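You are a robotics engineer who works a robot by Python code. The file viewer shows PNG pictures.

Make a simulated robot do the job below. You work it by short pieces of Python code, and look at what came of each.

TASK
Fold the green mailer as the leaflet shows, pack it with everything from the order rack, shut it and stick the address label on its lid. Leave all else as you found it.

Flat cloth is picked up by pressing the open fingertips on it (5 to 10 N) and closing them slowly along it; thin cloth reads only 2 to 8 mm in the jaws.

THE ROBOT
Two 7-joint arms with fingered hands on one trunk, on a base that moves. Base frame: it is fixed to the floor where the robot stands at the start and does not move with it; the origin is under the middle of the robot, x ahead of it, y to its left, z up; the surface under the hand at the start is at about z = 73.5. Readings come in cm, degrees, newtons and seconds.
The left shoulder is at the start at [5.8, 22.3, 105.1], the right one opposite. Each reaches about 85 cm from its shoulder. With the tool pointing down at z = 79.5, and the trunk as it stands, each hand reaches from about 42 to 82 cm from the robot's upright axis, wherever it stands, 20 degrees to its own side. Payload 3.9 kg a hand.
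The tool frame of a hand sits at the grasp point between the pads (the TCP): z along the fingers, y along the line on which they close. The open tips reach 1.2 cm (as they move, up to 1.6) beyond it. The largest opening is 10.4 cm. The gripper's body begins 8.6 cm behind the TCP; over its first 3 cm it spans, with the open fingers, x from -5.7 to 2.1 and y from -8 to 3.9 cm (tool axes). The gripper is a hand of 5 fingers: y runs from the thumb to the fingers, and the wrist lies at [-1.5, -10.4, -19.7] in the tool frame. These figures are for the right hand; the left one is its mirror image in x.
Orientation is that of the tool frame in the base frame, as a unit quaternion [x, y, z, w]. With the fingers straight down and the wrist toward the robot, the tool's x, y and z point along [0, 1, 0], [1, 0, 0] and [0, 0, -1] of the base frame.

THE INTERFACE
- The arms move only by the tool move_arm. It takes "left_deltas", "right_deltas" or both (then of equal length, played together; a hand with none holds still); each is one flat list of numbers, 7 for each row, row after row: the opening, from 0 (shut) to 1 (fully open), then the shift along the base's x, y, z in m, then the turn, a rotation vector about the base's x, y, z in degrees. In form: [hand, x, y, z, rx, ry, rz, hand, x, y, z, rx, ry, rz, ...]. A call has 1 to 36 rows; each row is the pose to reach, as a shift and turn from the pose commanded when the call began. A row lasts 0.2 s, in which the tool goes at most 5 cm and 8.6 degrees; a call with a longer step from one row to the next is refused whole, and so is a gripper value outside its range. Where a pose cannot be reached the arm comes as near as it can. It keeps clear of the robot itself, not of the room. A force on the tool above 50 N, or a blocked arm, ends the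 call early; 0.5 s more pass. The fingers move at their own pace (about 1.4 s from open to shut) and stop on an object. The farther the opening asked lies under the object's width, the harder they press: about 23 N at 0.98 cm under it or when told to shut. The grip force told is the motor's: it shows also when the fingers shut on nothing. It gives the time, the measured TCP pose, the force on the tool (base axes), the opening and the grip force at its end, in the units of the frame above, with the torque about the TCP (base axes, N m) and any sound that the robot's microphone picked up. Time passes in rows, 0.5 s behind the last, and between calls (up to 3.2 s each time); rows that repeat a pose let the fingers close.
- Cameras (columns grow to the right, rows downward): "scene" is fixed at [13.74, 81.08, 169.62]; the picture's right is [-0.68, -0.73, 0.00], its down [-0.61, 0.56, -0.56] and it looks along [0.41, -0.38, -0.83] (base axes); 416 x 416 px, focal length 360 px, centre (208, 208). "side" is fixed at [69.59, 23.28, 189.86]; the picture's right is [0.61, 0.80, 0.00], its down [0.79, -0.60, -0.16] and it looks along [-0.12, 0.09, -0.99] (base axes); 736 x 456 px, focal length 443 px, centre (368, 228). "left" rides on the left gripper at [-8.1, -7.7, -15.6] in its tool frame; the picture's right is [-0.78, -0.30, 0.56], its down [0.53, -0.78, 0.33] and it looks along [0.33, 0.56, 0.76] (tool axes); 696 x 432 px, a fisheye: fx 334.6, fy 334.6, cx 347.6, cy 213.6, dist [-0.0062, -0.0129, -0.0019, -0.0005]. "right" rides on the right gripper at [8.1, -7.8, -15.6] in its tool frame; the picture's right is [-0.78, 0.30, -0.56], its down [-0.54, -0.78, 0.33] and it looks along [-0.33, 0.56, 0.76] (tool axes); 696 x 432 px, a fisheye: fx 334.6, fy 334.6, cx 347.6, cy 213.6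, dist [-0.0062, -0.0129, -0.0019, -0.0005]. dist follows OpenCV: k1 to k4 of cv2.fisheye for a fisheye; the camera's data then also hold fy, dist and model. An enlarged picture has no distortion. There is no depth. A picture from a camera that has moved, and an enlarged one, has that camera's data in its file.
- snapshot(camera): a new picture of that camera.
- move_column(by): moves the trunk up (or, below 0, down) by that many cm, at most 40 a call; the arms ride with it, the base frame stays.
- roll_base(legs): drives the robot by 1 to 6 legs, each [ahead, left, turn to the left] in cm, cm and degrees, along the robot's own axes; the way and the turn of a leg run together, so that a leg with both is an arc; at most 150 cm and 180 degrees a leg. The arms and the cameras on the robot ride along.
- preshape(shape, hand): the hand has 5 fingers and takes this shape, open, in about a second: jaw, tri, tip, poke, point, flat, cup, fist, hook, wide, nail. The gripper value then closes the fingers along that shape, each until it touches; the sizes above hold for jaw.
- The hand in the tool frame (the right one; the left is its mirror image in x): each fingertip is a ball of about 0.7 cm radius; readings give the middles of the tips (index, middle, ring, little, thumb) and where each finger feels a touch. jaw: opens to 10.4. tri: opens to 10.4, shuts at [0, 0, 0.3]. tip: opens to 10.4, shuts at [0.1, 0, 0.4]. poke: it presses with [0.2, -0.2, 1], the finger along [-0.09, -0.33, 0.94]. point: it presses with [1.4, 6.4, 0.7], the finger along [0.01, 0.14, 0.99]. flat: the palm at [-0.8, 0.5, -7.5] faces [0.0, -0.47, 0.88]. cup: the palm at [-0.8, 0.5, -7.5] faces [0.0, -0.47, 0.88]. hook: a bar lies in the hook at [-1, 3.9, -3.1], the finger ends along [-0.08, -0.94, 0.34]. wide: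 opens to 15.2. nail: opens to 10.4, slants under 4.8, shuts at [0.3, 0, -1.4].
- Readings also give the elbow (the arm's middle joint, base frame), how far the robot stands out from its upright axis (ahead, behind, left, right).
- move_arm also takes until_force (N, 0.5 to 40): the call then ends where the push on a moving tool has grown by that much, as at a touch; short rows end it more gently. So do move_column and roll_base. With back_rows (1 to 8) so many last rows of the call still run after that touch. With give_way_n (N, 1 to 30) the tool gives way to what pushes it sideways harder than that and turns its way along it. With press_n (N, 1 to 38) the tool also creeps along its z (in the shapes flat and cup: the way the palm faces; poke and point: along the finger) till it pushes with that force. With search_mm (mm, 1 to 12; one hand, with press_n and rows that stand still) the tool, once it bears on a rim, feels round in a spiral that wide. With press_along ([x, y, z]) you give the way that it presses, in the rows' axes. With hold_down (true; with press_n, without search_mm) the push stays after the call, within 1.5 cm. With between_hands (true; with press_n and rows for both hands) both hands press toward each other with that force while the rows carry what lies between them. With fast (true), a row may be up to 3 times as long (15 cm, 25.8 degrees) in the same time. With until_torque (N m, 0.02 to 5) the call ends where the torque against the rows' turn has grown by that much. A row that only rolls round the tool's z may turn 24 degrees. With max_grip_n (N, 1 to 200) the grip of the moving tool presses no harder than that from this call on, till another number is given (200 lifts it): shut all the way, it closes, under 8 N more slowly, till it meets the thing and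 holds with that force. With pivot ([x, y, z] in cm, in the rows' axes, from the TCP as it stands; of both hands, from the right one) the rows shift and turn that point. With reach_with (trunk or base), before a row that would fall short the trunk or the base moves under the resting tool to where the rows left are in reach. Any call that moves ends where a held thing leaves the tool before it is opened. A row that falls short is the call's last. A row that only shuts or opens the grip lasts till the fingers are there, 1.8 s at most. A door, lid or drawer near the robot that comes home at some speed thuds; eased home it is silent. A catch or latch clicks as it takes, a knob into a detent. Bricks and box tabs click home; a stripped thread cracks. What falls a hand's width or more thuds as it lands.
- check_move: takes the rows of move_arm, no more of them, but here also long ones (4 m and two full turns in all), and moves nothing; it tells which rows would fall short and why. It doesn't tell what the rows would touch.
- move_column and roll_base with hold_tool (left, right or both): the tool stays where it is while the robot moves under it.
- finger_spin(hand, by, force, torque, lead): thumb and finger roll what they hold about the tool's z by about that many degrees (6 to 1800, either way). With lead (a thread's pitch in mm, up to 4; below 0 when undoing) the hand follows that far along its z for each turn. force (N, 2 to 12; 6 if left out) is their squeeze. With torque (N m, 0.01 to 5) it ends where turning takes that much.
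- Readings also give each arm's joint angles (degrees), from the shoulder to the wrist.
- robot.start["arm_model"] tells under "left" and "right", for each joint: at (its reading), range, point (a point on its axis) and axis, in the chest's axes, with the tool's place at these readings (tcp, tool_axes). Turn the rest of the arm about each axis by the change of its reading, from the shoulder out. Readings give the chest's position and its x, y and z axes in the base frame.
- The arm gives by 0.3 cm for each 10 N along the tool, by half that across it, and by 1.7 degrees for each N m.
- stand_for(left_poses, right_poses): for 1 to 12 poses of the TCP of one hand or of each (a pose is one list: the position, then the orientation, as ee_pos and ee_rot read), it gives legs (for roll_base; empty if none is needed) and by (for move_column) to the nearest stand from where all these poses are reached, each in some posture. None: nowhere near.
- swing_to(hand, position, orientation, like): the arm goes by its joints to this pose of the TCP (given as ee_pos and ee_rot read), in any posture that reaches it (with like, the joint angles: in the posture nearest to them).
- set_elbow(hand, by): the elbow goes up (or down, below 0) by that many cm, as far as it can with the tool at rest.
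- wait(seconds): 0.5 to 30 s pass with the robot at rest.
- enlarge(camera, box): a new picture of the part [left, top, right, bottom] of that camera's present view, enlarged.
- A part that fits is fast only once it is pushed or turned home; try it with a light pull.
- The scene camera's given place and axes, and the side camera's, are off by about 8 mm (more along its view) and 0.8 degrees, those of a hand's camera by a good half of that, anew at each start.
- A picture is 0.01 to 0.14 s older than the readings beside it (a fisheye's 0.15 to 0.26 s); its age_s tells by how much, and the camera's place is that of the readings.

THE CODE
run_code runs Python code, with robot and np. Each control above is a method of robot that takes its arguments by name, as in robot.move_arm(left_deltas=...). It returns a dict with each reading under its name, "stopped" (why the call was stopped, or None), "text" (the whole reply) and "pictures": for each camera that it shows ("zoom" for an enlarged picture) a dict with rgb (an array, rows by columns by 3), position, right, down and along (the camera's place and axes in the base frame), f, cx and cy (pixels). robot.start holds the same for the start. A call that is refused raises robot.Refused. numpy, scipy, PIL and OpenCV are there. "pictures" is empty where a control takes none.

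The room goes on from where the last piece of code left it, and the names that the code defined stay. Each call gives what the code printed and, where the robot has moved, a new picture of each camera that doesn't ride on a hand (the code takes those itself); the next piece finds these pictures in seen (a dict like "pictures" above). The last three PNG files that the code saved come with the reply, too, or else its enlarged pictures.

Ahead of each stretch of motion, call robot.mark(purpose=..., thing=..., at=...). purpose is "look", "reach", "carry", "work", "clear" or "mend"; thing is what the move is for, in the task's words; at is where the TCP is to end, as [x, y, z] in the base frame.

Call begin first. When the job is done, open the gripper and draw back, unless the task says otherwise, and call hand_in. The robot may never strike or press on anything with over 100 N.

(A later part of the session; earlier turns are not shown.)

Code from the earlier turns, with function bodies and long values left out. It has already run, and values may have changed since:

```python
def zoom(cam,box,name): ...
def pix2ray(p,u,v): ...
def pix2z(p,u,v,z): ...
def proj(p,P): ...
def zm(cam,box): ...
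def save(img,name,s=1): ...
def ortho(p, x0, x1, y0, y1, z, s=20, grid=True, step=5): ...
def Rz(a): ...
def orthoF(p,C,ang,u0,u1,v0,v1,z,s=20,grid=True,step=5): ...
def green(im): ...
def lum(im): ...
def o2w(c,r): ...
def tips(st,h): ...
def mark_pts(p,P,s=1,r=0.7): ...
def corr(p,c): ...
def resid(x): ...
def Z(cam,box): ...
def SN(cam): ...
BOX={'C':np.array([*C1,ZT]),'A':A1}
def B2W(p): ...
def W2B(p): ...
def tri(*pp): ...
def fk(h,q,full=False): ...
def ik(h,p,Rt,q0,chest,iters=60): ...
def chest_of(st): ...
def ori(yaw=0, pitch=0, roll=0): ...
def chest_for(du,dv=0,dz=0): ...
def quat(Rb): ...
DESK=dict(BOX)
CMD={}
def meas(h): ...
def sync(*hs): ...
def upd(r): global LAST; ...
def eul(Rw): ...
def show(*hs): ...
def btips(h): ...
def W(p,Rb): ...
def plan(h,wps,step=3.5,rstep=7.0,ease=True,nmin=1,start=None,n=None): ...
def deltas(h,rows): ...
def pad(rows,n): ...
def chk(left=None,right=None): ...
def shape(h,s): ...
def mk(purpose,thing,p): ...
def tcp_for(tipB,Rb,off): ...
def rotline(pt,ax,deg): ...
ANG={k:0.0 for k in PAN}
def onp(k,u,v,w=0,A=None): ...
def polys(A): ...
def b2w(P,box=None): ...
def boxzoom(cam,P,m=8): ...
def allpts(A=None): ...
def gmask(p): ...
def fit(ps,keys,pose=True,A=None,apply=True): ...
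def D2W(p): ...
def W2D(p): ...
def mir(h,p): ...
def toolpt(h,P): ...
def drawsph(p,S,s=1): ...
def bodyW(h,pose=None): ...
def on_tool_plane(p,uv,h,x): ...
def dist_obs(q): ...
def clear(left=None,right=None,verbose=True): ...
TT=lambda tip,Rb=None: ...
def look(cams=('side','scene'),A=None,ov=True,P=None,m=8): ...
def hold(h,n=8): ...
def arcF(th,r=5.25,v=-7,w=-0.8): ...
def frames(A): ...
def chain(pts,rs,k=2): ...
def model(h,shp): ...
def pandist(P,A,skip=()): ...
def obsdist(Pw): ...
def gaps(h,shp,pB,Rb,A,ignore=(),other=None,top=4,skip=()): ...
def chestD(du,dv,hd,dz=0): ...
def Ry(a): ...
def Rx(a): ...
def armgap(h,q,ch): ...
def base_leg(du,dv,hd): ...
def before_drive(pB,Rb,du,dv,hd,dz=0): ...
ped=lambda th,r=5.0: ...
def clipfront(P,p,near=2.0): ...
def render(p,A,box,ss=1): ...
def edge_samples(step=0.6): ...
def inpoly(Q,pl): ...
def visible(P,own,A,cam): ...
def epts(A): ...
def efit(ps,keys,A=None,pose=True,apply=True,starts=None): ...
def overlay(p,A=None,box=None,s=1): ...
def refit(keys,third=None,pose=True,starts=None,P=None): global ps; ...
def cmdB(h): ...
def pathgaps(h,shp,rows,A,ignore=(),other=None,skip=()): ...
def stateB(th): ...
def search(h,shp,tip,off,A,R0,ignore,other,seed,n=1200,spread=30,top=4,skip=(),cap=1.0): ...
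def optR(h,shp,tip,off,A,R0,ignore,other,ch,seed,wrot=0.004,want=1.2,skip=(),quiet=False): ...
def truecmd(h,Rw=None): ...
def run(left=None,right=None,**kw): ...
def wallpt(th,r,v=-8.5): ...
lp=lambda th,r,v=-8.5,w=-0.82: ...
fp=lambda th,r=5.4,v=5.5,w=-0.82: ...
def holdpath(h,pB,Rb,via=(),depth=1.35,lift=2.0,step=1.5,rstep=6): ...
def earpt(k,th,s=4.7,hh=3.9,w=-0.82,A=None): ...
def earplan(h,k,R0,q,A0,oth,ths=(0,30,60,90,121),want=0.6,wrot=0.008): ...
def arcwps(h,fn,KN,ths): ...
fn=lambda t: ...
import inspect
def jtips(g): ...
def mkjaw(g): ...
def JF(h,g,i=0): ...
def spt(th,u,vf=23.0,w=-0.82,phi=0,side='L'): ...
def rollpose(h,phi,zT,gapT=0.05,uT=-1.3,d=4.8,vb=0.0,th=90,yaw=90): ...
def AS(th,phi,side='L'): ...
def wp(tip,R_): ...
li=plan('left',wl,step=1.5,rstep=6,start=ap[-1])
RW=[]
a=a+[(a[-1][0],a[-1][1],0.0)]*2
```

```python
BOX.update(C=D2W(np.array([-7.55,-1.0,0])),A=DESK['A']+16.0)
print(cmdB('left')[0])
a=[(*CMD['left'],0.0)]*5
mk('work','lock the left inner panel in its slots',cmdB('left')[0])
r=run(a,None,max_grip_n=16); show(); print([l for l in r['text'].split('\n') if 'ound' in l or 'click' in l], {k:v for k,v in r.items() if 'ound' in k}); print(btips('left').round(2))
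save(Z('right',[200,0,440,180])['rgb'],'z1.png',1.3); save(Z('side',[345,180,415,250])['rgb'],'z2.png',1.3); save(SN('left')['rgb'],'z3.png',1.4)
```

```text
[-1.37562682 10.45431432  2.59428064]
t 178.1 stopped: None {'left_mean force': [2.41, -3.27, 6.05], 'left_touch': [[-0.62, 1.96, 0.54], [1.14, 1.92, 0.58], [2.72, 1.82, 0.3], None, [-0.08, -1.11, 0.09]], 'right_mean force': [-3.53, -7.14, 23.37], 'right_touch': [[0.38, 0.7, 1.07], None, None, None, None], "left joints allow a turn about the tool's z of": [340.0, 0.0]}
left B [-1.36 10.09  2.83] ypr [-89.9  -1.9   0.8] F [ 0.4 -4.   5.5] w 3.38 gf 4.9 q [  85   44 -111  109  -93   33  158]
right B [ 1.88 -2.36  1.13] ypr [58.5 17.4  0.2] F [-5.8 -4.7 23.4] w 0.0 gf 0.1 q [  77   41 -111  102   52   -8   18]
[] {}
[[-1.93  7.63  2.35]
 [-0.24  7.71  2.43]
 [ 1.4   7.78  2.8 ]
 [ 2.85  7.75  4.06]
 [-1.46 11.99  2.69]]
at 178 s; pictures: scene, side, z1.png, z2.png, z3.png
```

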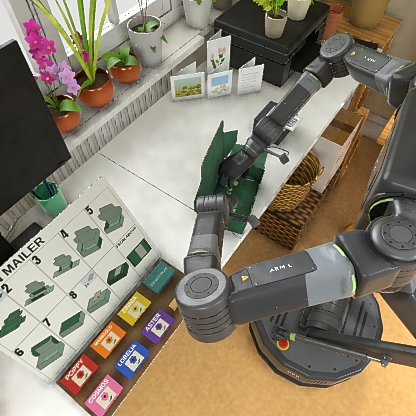

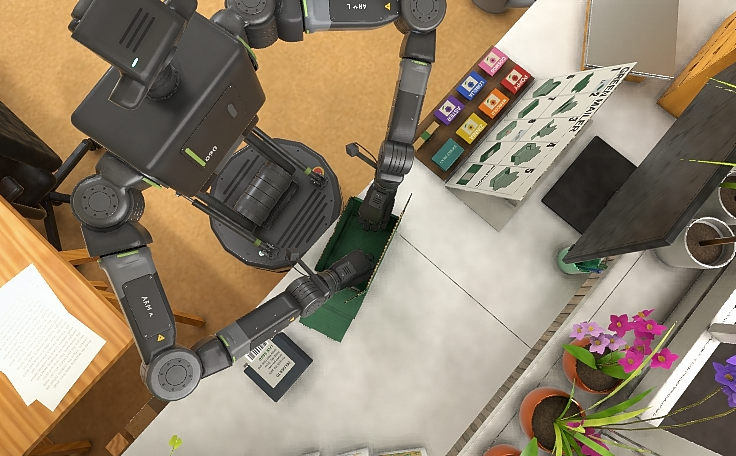

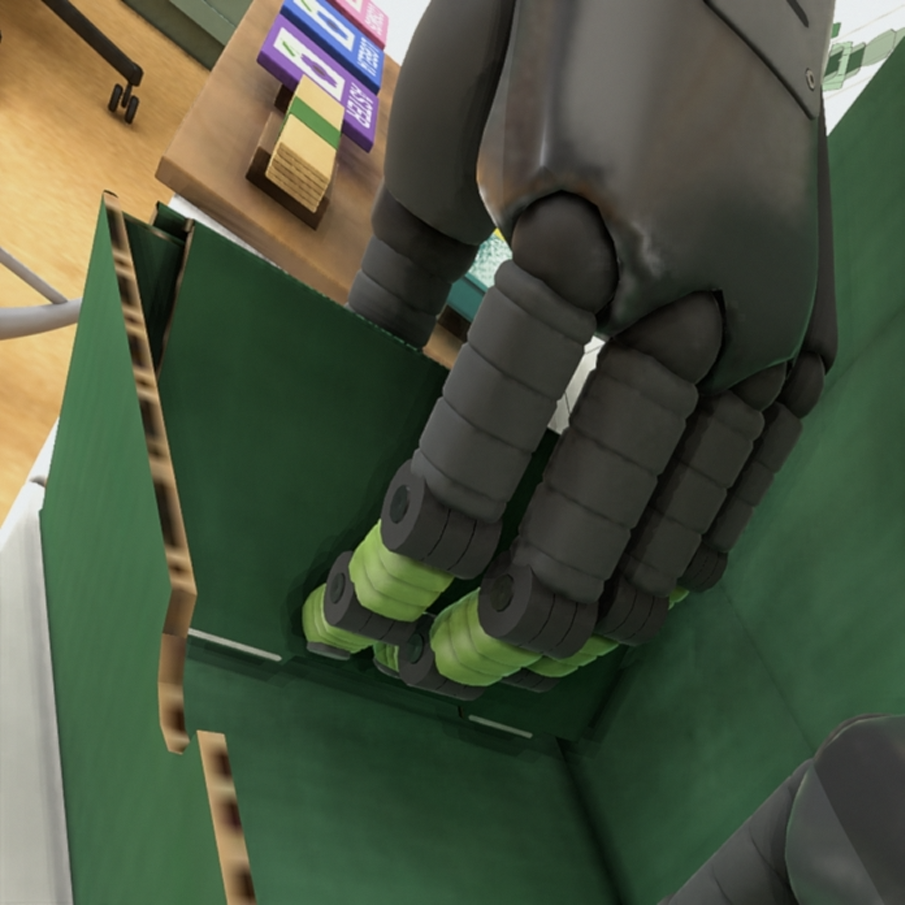

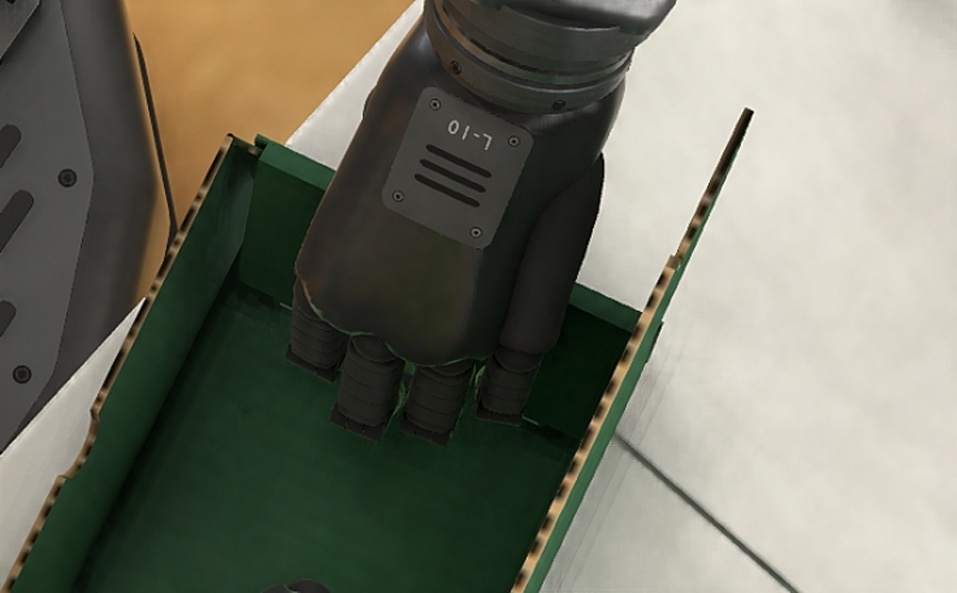

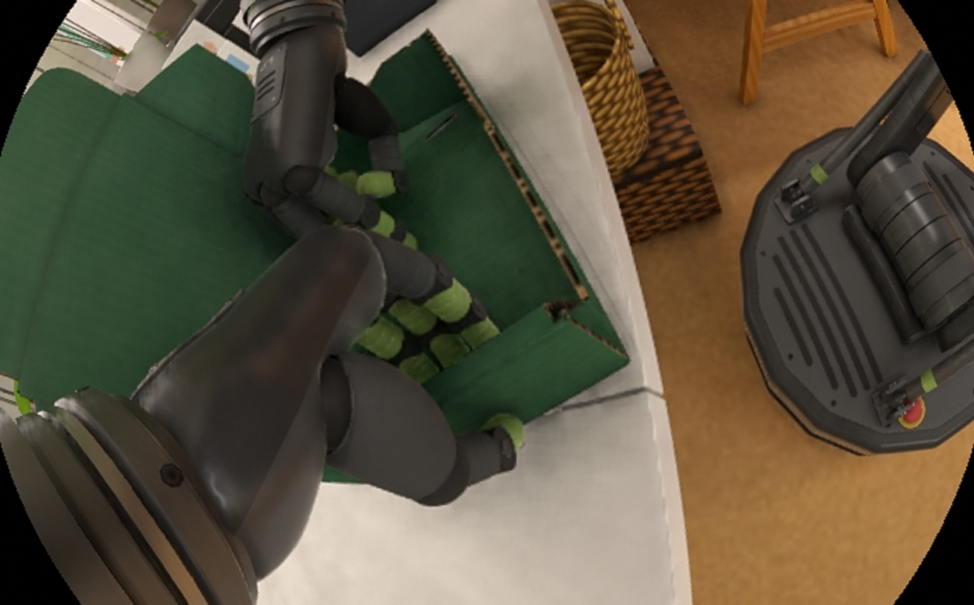

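```python
a=[(*CMD['left'],0.37),(*CMD['left'],0.0),(*CMD['left'],0.0)]
r=run(a,None,max_grip_n=25); show(); print([l for l in r['text'].split('\n') if 'ound' in l or 'click' in l], {k:v for k,v in r.items() if 'ound' in k}); print(btips('left').round(2))
save(Z('right',[200,0,440,180])['rgb'],'z1.png',1.3)
```

```text
t 181.2 stopped: None {'left_mean force': [-0.49, 1.25, 0.47], 'left_touch': [[-0.48, 0.97, 0.36], [1.11, 0.97, 0.37], None, None, [0.09, -0.5, 0.06]], 'right_mean force': [-3.32, -7.87, 23.34], 'right_touch': [[0.39, 0.56, 1.11], None, None, [-5.3, 2.02, -4.41], None], "left joints allow a turn about the tool's z of": [340.0, 0.0]}
left B [-1.19 10.56  2.75] ypr [-89.9  -2.2   1. ] F [0.4 9.8 0.9] w 2.3 gf 22.9 q [  85   44 -111  109  -94   33  159]
right B [ 1.88 -2.27  1.12] ypr [58.3 17.4  0. ] F [-6.7 -7.8 24.1] w 0.0 gf 0.2 q [  77   41 -111  102   52   -8   18]
[] {}
[[-1.65  9.01  2.52]
 [-0.07  8.97  2.56]
 [ 1.48  8.96  2.83]
 [ 3.1   8.65  3.88]
 [-1.19 11.71  2.62]]
at 181 s; pictures: scene, side, z1.png
```

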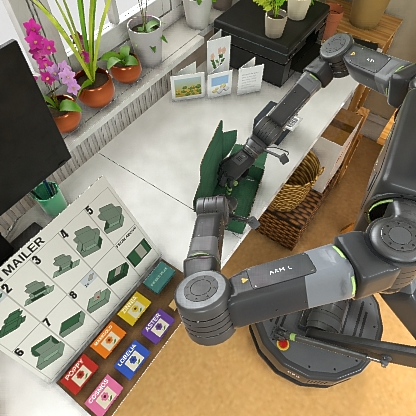

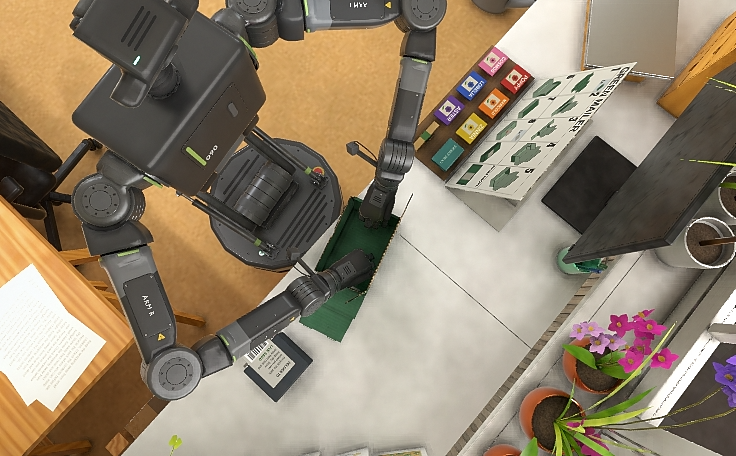

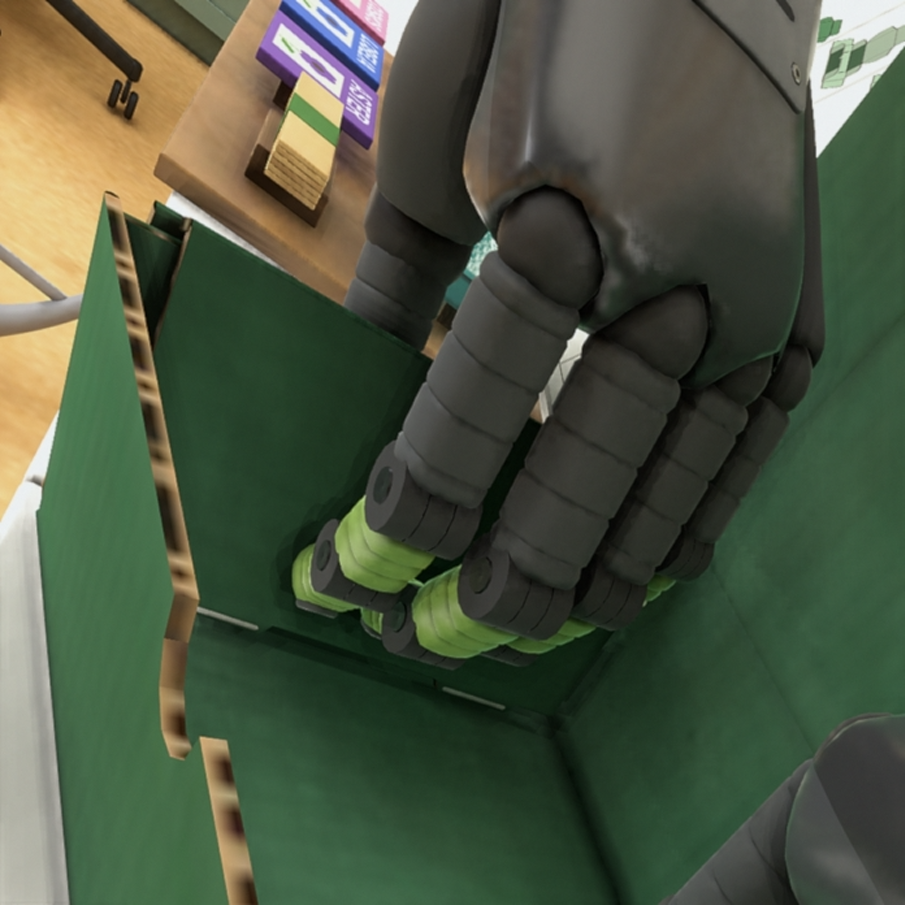

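```python
print(r['text'][:900]); print([k for k in r.keys()])
save(Z('right',[235,85,345,150])['rgb'],'z1.png',1.5); save(Z('left',[330,190,470,330])['rgb'],'z2.png',1.3); save(Z('side',[350,190,410,240])['rgb'],'z3.png',1.3)
```

```text
time_s: 181.2
left_ee_pos: [51.19, 37.89, 76.25]
left_ee_rot: [0.972, 0.235, 0.004, -0.021]
left_wrist_force: [-4.1, 8.9, 0.9]
left_mean force: [-0.49, 1.25, 0.47]
left_ft_torque: [0.04, -0.01, 0.02]
left_width: 2.3
left_grasp_force: 22.9
left_shape: jaw
left_fingertips: [[-0.46, 1.56, 0.16], [1.12, 1.6, 0.15], [2.67, 1.61, -0.1], [4.31, 1.88, -1.13], [0.0, -1.14, 0.17]]
left_touch: [[-0.48, 0.97, 0.36], [1.11, 0.97, 0.37], -, -, [0.09, -0.5, 0.06]]
left_joint angles: [84.9, 44.2, -111.0, 108.9, -94.1, 33.1, 158.7]
left_elbow: [28.78, 66.87, 108.76]
right_ee_pos: [59.76, 27.86, 74.62]
right_ee_rot: [0.04, 0.988, 0.151, 0.006]
right_wrist_force: [-2.4, -10.0, 24.1]
right_mean force: [-3.32, -7.87, 23.34]
right_ft_torque: [0.21, 0.05, 0.01]
right_width: 0.0
right_grasp_force: 0.2
right_shape: poke
right_fingertips: [[0.24, 0.13, 0.42], [-0.83, -0.48, -4.72], [-2.56, -0.68, -5.53], [-3.66, 
['stopped', 'text', 'time_s', 'left_ee_pos', 'left_ee_rot', 'left_wrist_force', 'left_mean force', 'left_ft_torque', 'left_width', 'left_grasp_force', 'left_shape', 'left_fingertips', 'left_touch', 'left_joint angles', 'left_elbow', 'right_ee_pos', 'right_ee_rot', 'right_wrist_force', 'right_mean force', 'right_ft_torque', 'right_width', 'right_grasp_force', 'right_shape', 'right_fingertips', 'right_touch', 'right_joint angles', 'right_elbow', "left joints allow a turn about the tool's z of", 'trunk travel left (down, up)', 'robot x, y, heading', 'stands out', 'chest position', 'chest axes', 'pictures']
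at 181 s; pictures: z1.png, z2.png, z3.png
```

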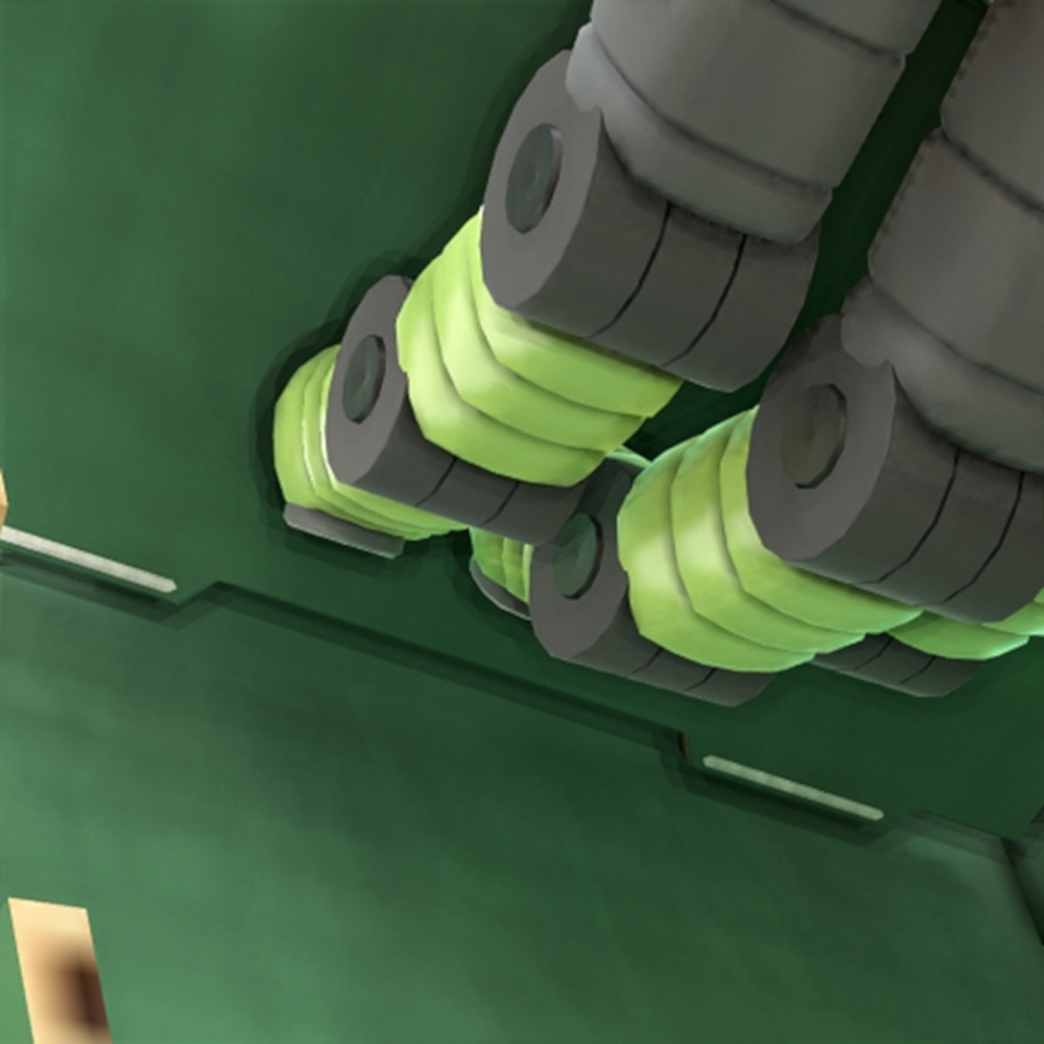

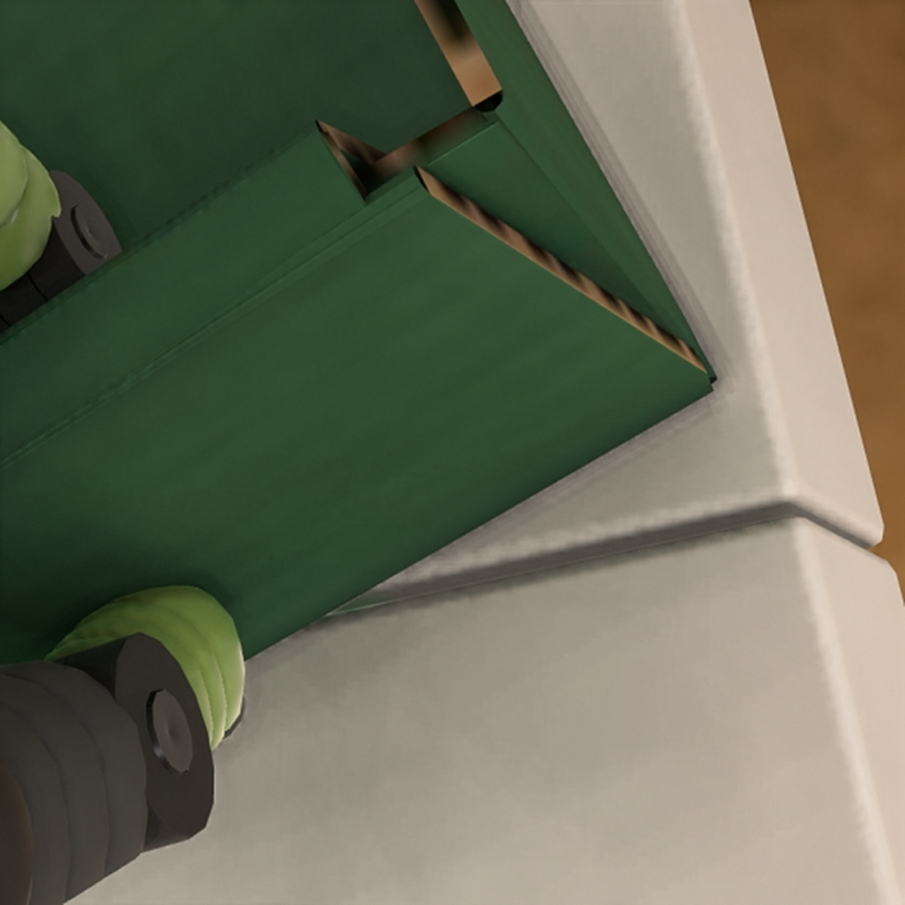

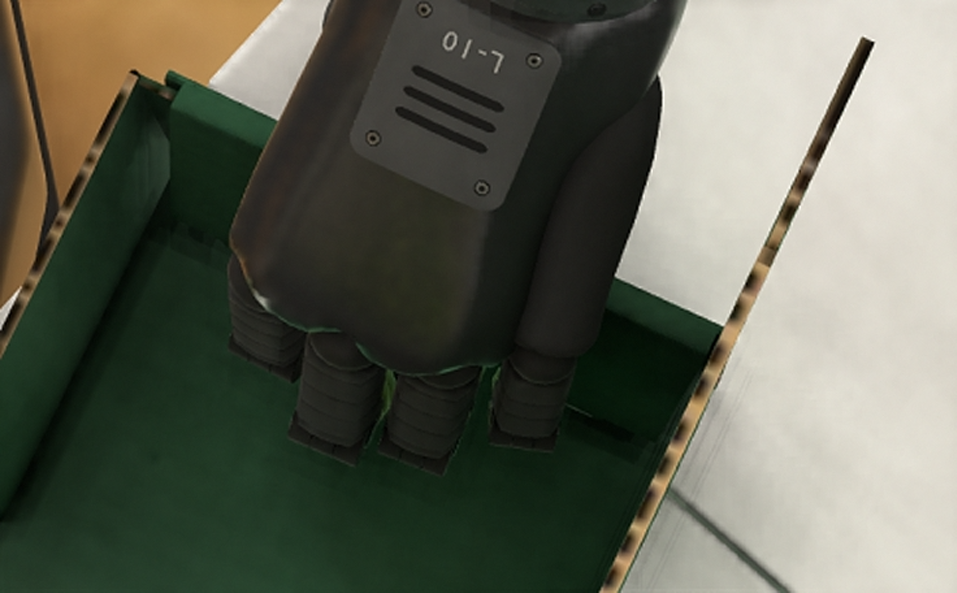

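```python
r=upd(robot.wait(seconds=0.5)); show(); print(r['text'][:520]); print(btips('left').round(2))
pR=Z('right',[225,10,345,150]); pLc=Z('left',[330,190,470,330]); pS=Z('side',[350,190,410,240])
for i,p_ in enumerate((pR,pLc,pS)): save(overlay(p_,s=1.3),'z%d.png'%(i+1))
```

```text
t 181.7 stopped: None {'left_mean force': [-5.06, 8.9, 0.42], 'left_touch': [[-0.63, 0.86, 0.33], [1.1, 0.96, 0.32], None, None, [0.08, -0.69, 0.09]], 'right_mean force': [-2.44, -8.4, 23.77], 'right_touch': [[0.35, 0.62, 1.13], None, None, [-5.16, 2.0, -4.45], None]}
left B [-1.19 10.53  2.78] ypr [-89.9  -2.3   1. ] F [ 1.1 10.  -1. ] w 1.97 gf 23.2 q [  85   44 -111  109  -94   33  159]
right B [ 1.87 -2.29  1.12] ypr [58.3 17.4  0. ] F [-6.7 -5.  24.5] w 0.0 gf 0.0 q [  77   41 -111  102   52   -8   18]
time_s: 181.7
left_ee_pos: [51.21, 37.86, 76.28]
left_ee_rot: [0.972, 0.235, 0.004, -0.022]
left_wrist_force: [-3.6, 9.4, -1.0]
left_mean force: [-5.06, 8.9, 0.42]
left_ft_torque: [0.01, -0.01, -0.03]
left_width: 1.97
left_grasp_force: 23.2
left_shape: jaw
left_fingertips: [[-0.58, 1.4, 0.23], [1.14, 1.52, 0.17], [2.74, 1.43, -0.11], [4.3, 1.7, -1.12], [0.0, -1.14, 0.17]]
left_touch: [[-0.63, 0.86, 0.33], [1.1, 0.96, 0.32], -, -, [0.08, -0.69, 0.09]]
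left_joint angles: [85.0, 44.2, -111.0, 109.0, -94.1, 33.1, 158.8
[[-1.76  9.14  2.48]
 [-0.04  9.02  2.57]
 [ 1.55  9.1   2.88]
 [ 3.09  8.79  3.91]
 [-1.19 11.67  2.66]]
at 182 s; pictures: scene, side, z1.png, z2.png, z3.png
```

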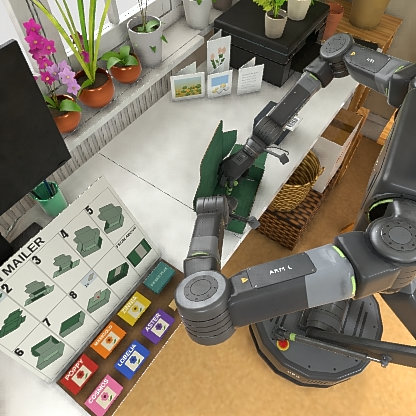

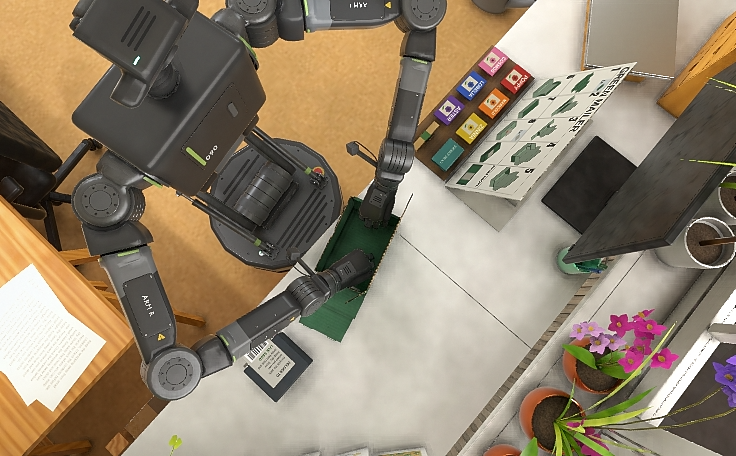

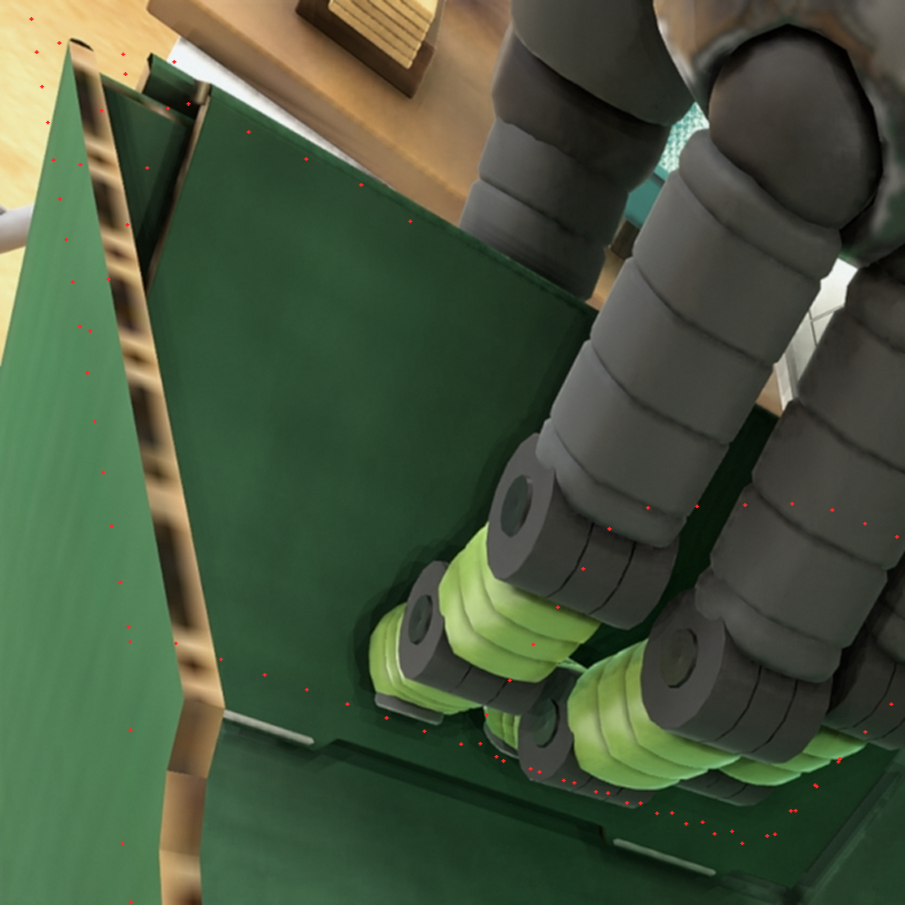

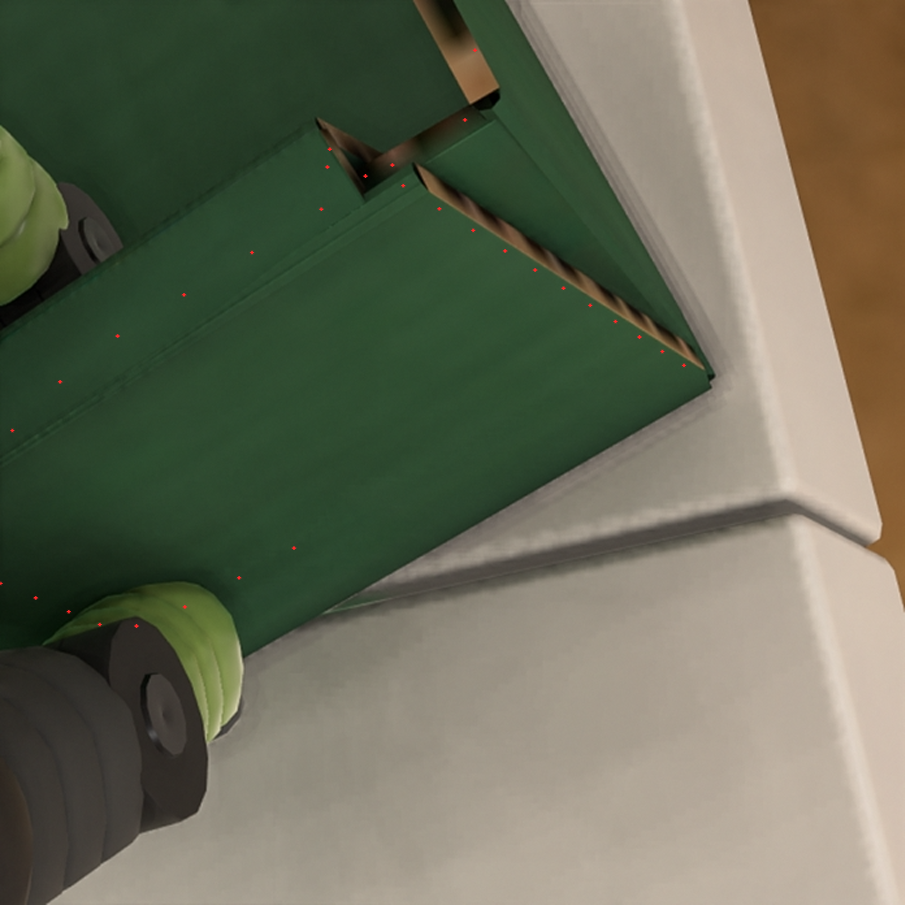

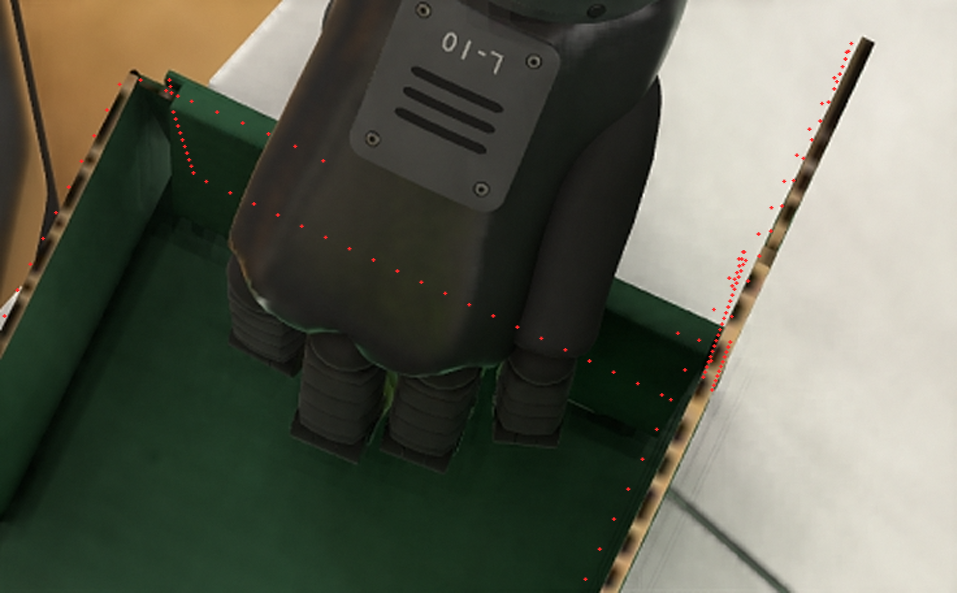

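```python
def snd(r): print('SOUND',[l for l in r['text'].split('\n') if 'ound' in l or 'click' in l or 'heard' in l])
pc,Rc=cmdB('left')
a=plan('left',[(pc+[0,0.45,0.05],Rc,0.0)],step=0.15,ease=False); a=a+[a[-1]]*3
r=run(a,None); show(); snd(r); print(btips('left').round(2), r['left_fingertips'])
pR=Z('right',[225,10,345,150]); save(pR['rgb'],'z1.png',1.3)
```

```text
t 183.3 stopped: None {'left_mean force': [-1.0, 2.22, 3.2], 'left_touch': [[-0.67, 0.95, 0.32], [0.93, 0.9, 0.29], [2.68, 0.93, -0.01], None, [-0.02, -0.27, 0.11]], 'right_mean force': [-2.79, -7.43, 23.48], 'right_touch': [[0.36, 0.7, 1.15], None, None, None, None], "left joints allow a turn about the tool's z of": [340.0, -10.0]}
left B [-1.21 10.97  2.54] ypr [-90.   -2.1   0.4] F [-0.3  2.6  4.5] w 1.6 gf 22.7 q [  85   45 -111  108  -92   33  156]
right B [ 1.87 -2.34  1.21] ypr [58.4 17.5  0. ] F [-6.1 -5.8 22.6] w 0.0 gf 0.1 q [  77   41 -111  102   52   -8   18]
SOUND []
[[-1.79  9.58  2.25]
 [-0.23  9.58  2.26]
 [ 1.52  9.58  2.61]
 [ 3.15  9.42  3.81]
 [-1.19 11.76  2.42]] [[-0.58, 1.4, 0.23], [0.98, 1.4, 0.23], [2.73, 1.39, -0.1], [4.37, 1.51, -1.3], [0.02, -0.78, 0.15]]
at 183 s; pictures: scene, side, z1.png
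```

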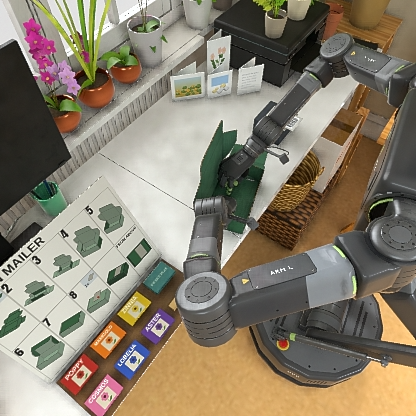

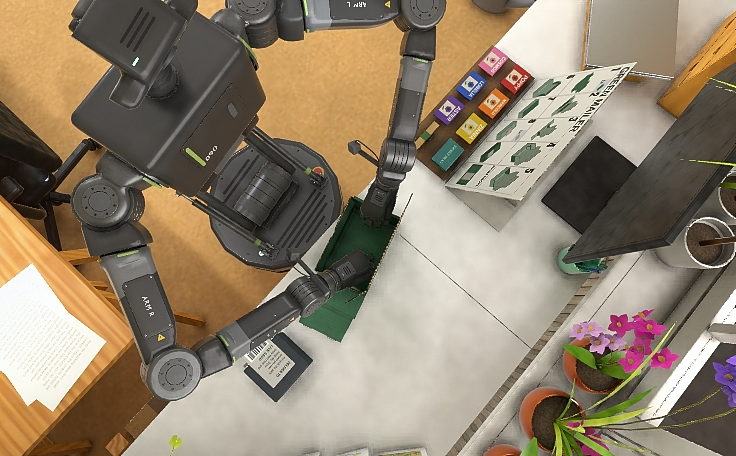

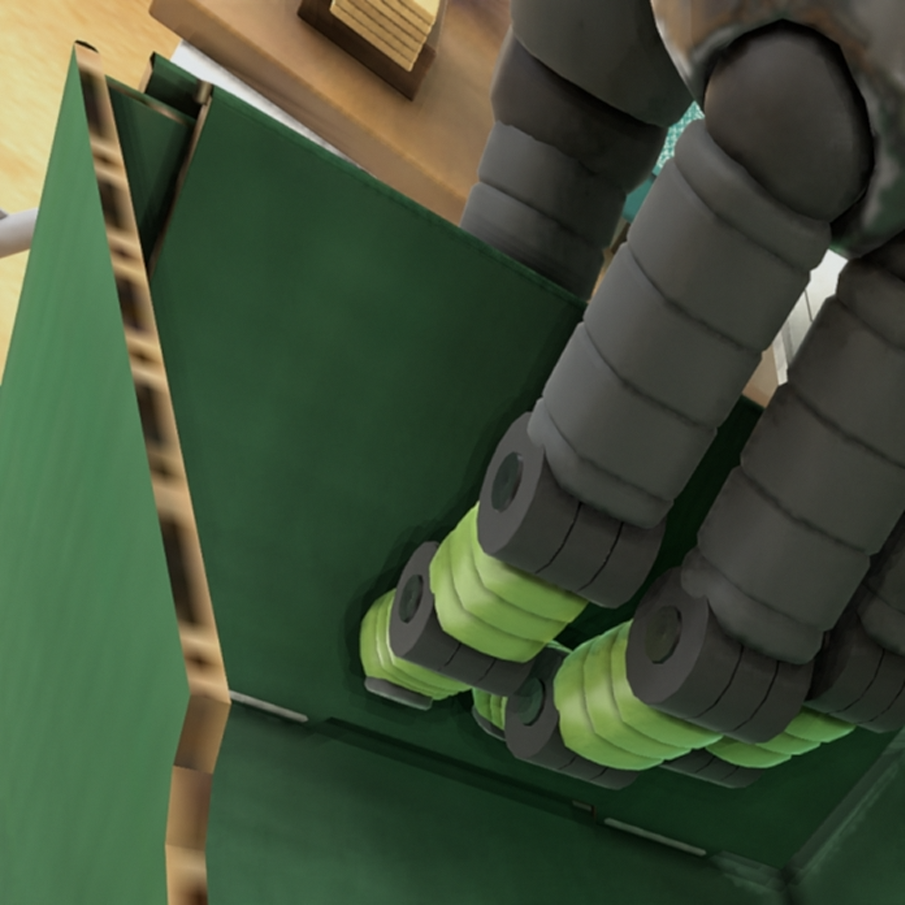

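```python
print(r['text'][-700:])
save(Z('right',[245,95,335,155])['rgb'],'z1.png',1.6); save(Z('left',[365,195,425,245])['rgb'],'z2.png',1.3); save(Z('side',[375,210,400,235])['rgb'],'z3.png',1.3)
```

```text
.43, 23.48]
right_ft_torque: [0.15, 0.08, 0.06]
right_width: 0.0
right_grasp_force: 0.1
right_shape: poke
right_fingertips: [[0.18, 0.21, 0.37], [-0.83, -0.48, -4.72], [-2.56, -0.68, -5.53], [-3.75, -0.74, -6.18], [0.68, -0.39, -4.09]]
right_touch: [[0.36, 0.7, 1.15], -, -, -, -]
right_joint angles: [76.7, 40.9, -111.0, 101.9, 52.4, -8.1, 17.5]
right_elbow: [57.65, -13.98, 105.14]
left joints allow a turn about the tool's z of: [340.0, -10.0]
trunk travel left (down, up): [-25.3, 13.9]
robot x, y, heading: [17.36, 16.7, 19.3]
stands out: [49.3, 39.4, 51.4, 49.9]
chest position: [16.45, 16.02, 113.73]
chest axes: [[0.9413, 0.3305, -0.0686], [-0.3312, 0.9436, 0.0004], [0.0649, 0.0223, 0.9976]]
at 183 s; pictures: z1.png, z2.png, z3.png
```

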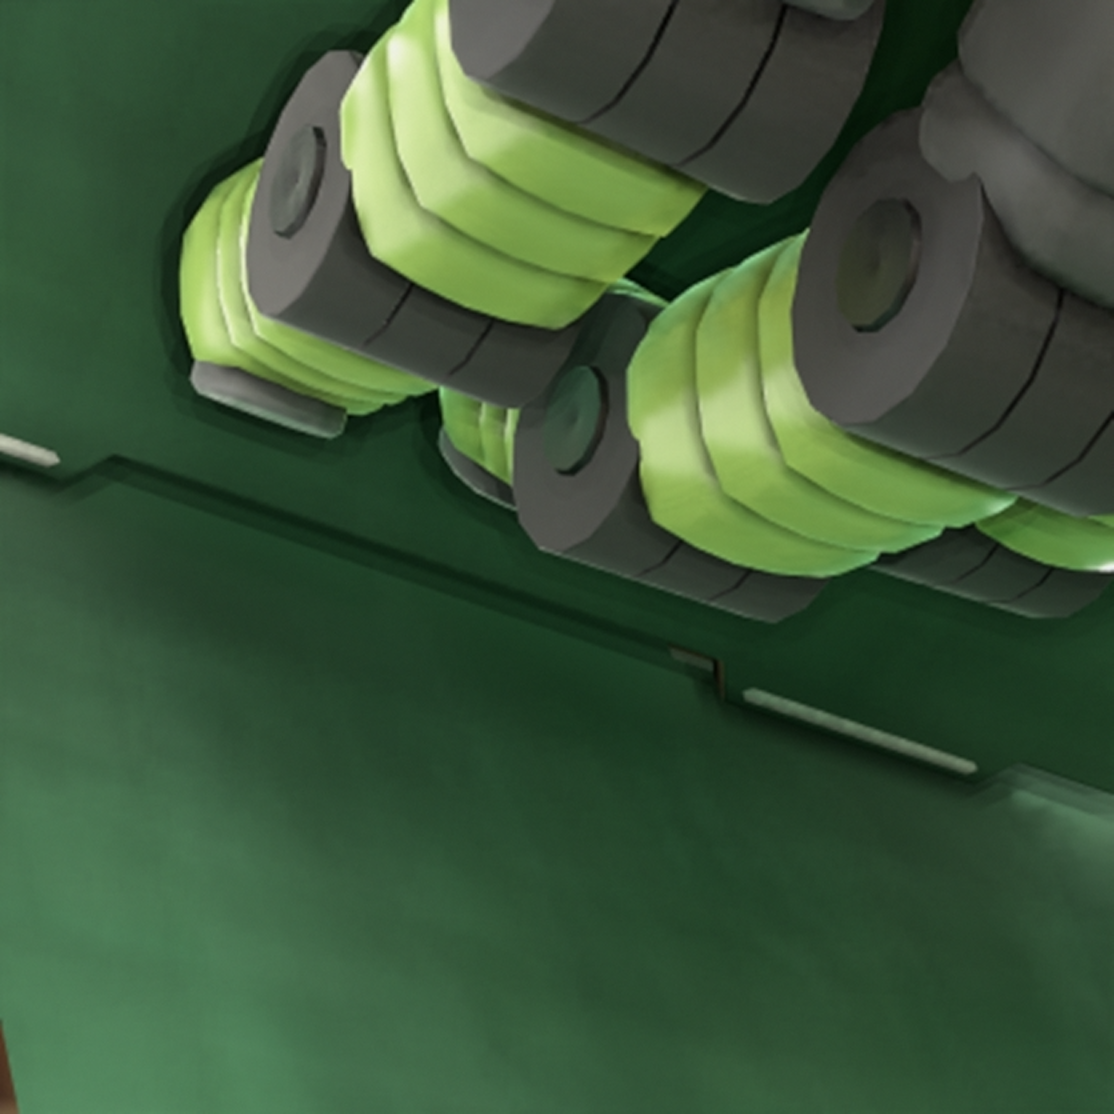

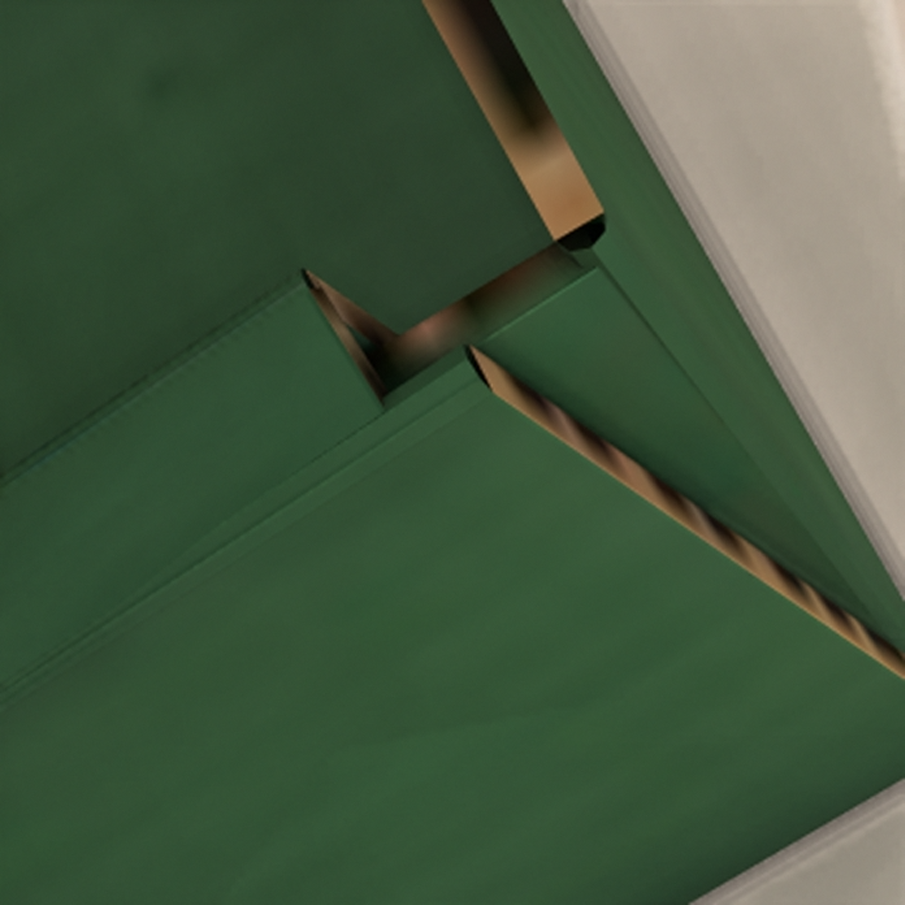

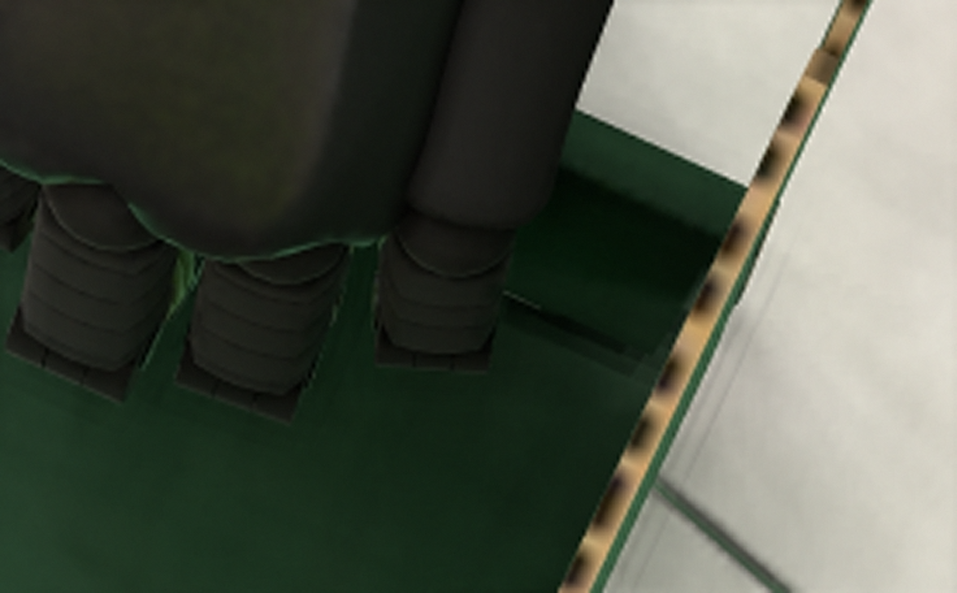

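```python
p_=Z('right',[245,95,335,155]); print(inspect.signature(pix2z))
def bz(p,uv,z):
    d=p['along']+p['right']*(uv[0]-p['cx'])/p['f']+p['down']*(uv[1]-p['cy'])/p['f']; t=(73.5+z-p['position'][2])/d[2]; return W2B(p['position']+t*d)
print('cam',W2B(p_['position']).round(1))
for n,uv,z in (('stripe a',(745,693),0.33),('stripe b',(975,768),0.33),('tab bottom a',(725,700),0.22),('tab bottom b',(975,790),0.22),('slot corner far',(672,648),0.2),('slot corner near',(670,660),0.2),('panel edge',(400,548),0.6),('stripe front',(55,458),0.33)):
    print(n,bz(p_,np.array(uv)/1.6,z).round(2))
p2=Z('right',[285,110,325,150]); im=p2['rgb'].astype(float); im=np.clip((im/255)**0.6*330,0,255).astype(np.uint8); save(im,'z1.png',1.4)
p3=Z('right',[250,100,280,130]); im=p3['rgb'].astype(float); im=np.clip((im/255)**0.6*300,0,255).astype(np.uint8); save(im,'z2.png',1.4)
p4=Z('right',[350,390,440,432]); im=p4['rgb'].astype(float); im=np.clip((im/255)**0.6*300,0,255).astype(np.uint8); save(im,'z3.png',1.2)
```

```text
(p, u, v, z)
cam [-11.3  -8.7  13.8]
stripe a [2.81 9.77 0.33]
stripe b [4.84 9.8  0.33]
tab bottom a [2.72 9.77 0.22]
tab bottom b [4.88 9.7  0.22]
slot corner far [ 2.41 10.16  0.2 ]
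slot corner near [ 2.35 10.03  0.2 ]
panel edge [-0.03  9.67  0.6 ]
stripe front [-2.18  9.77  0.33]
at 183 s; pictures: z1.png, z2.png, z3.png
```

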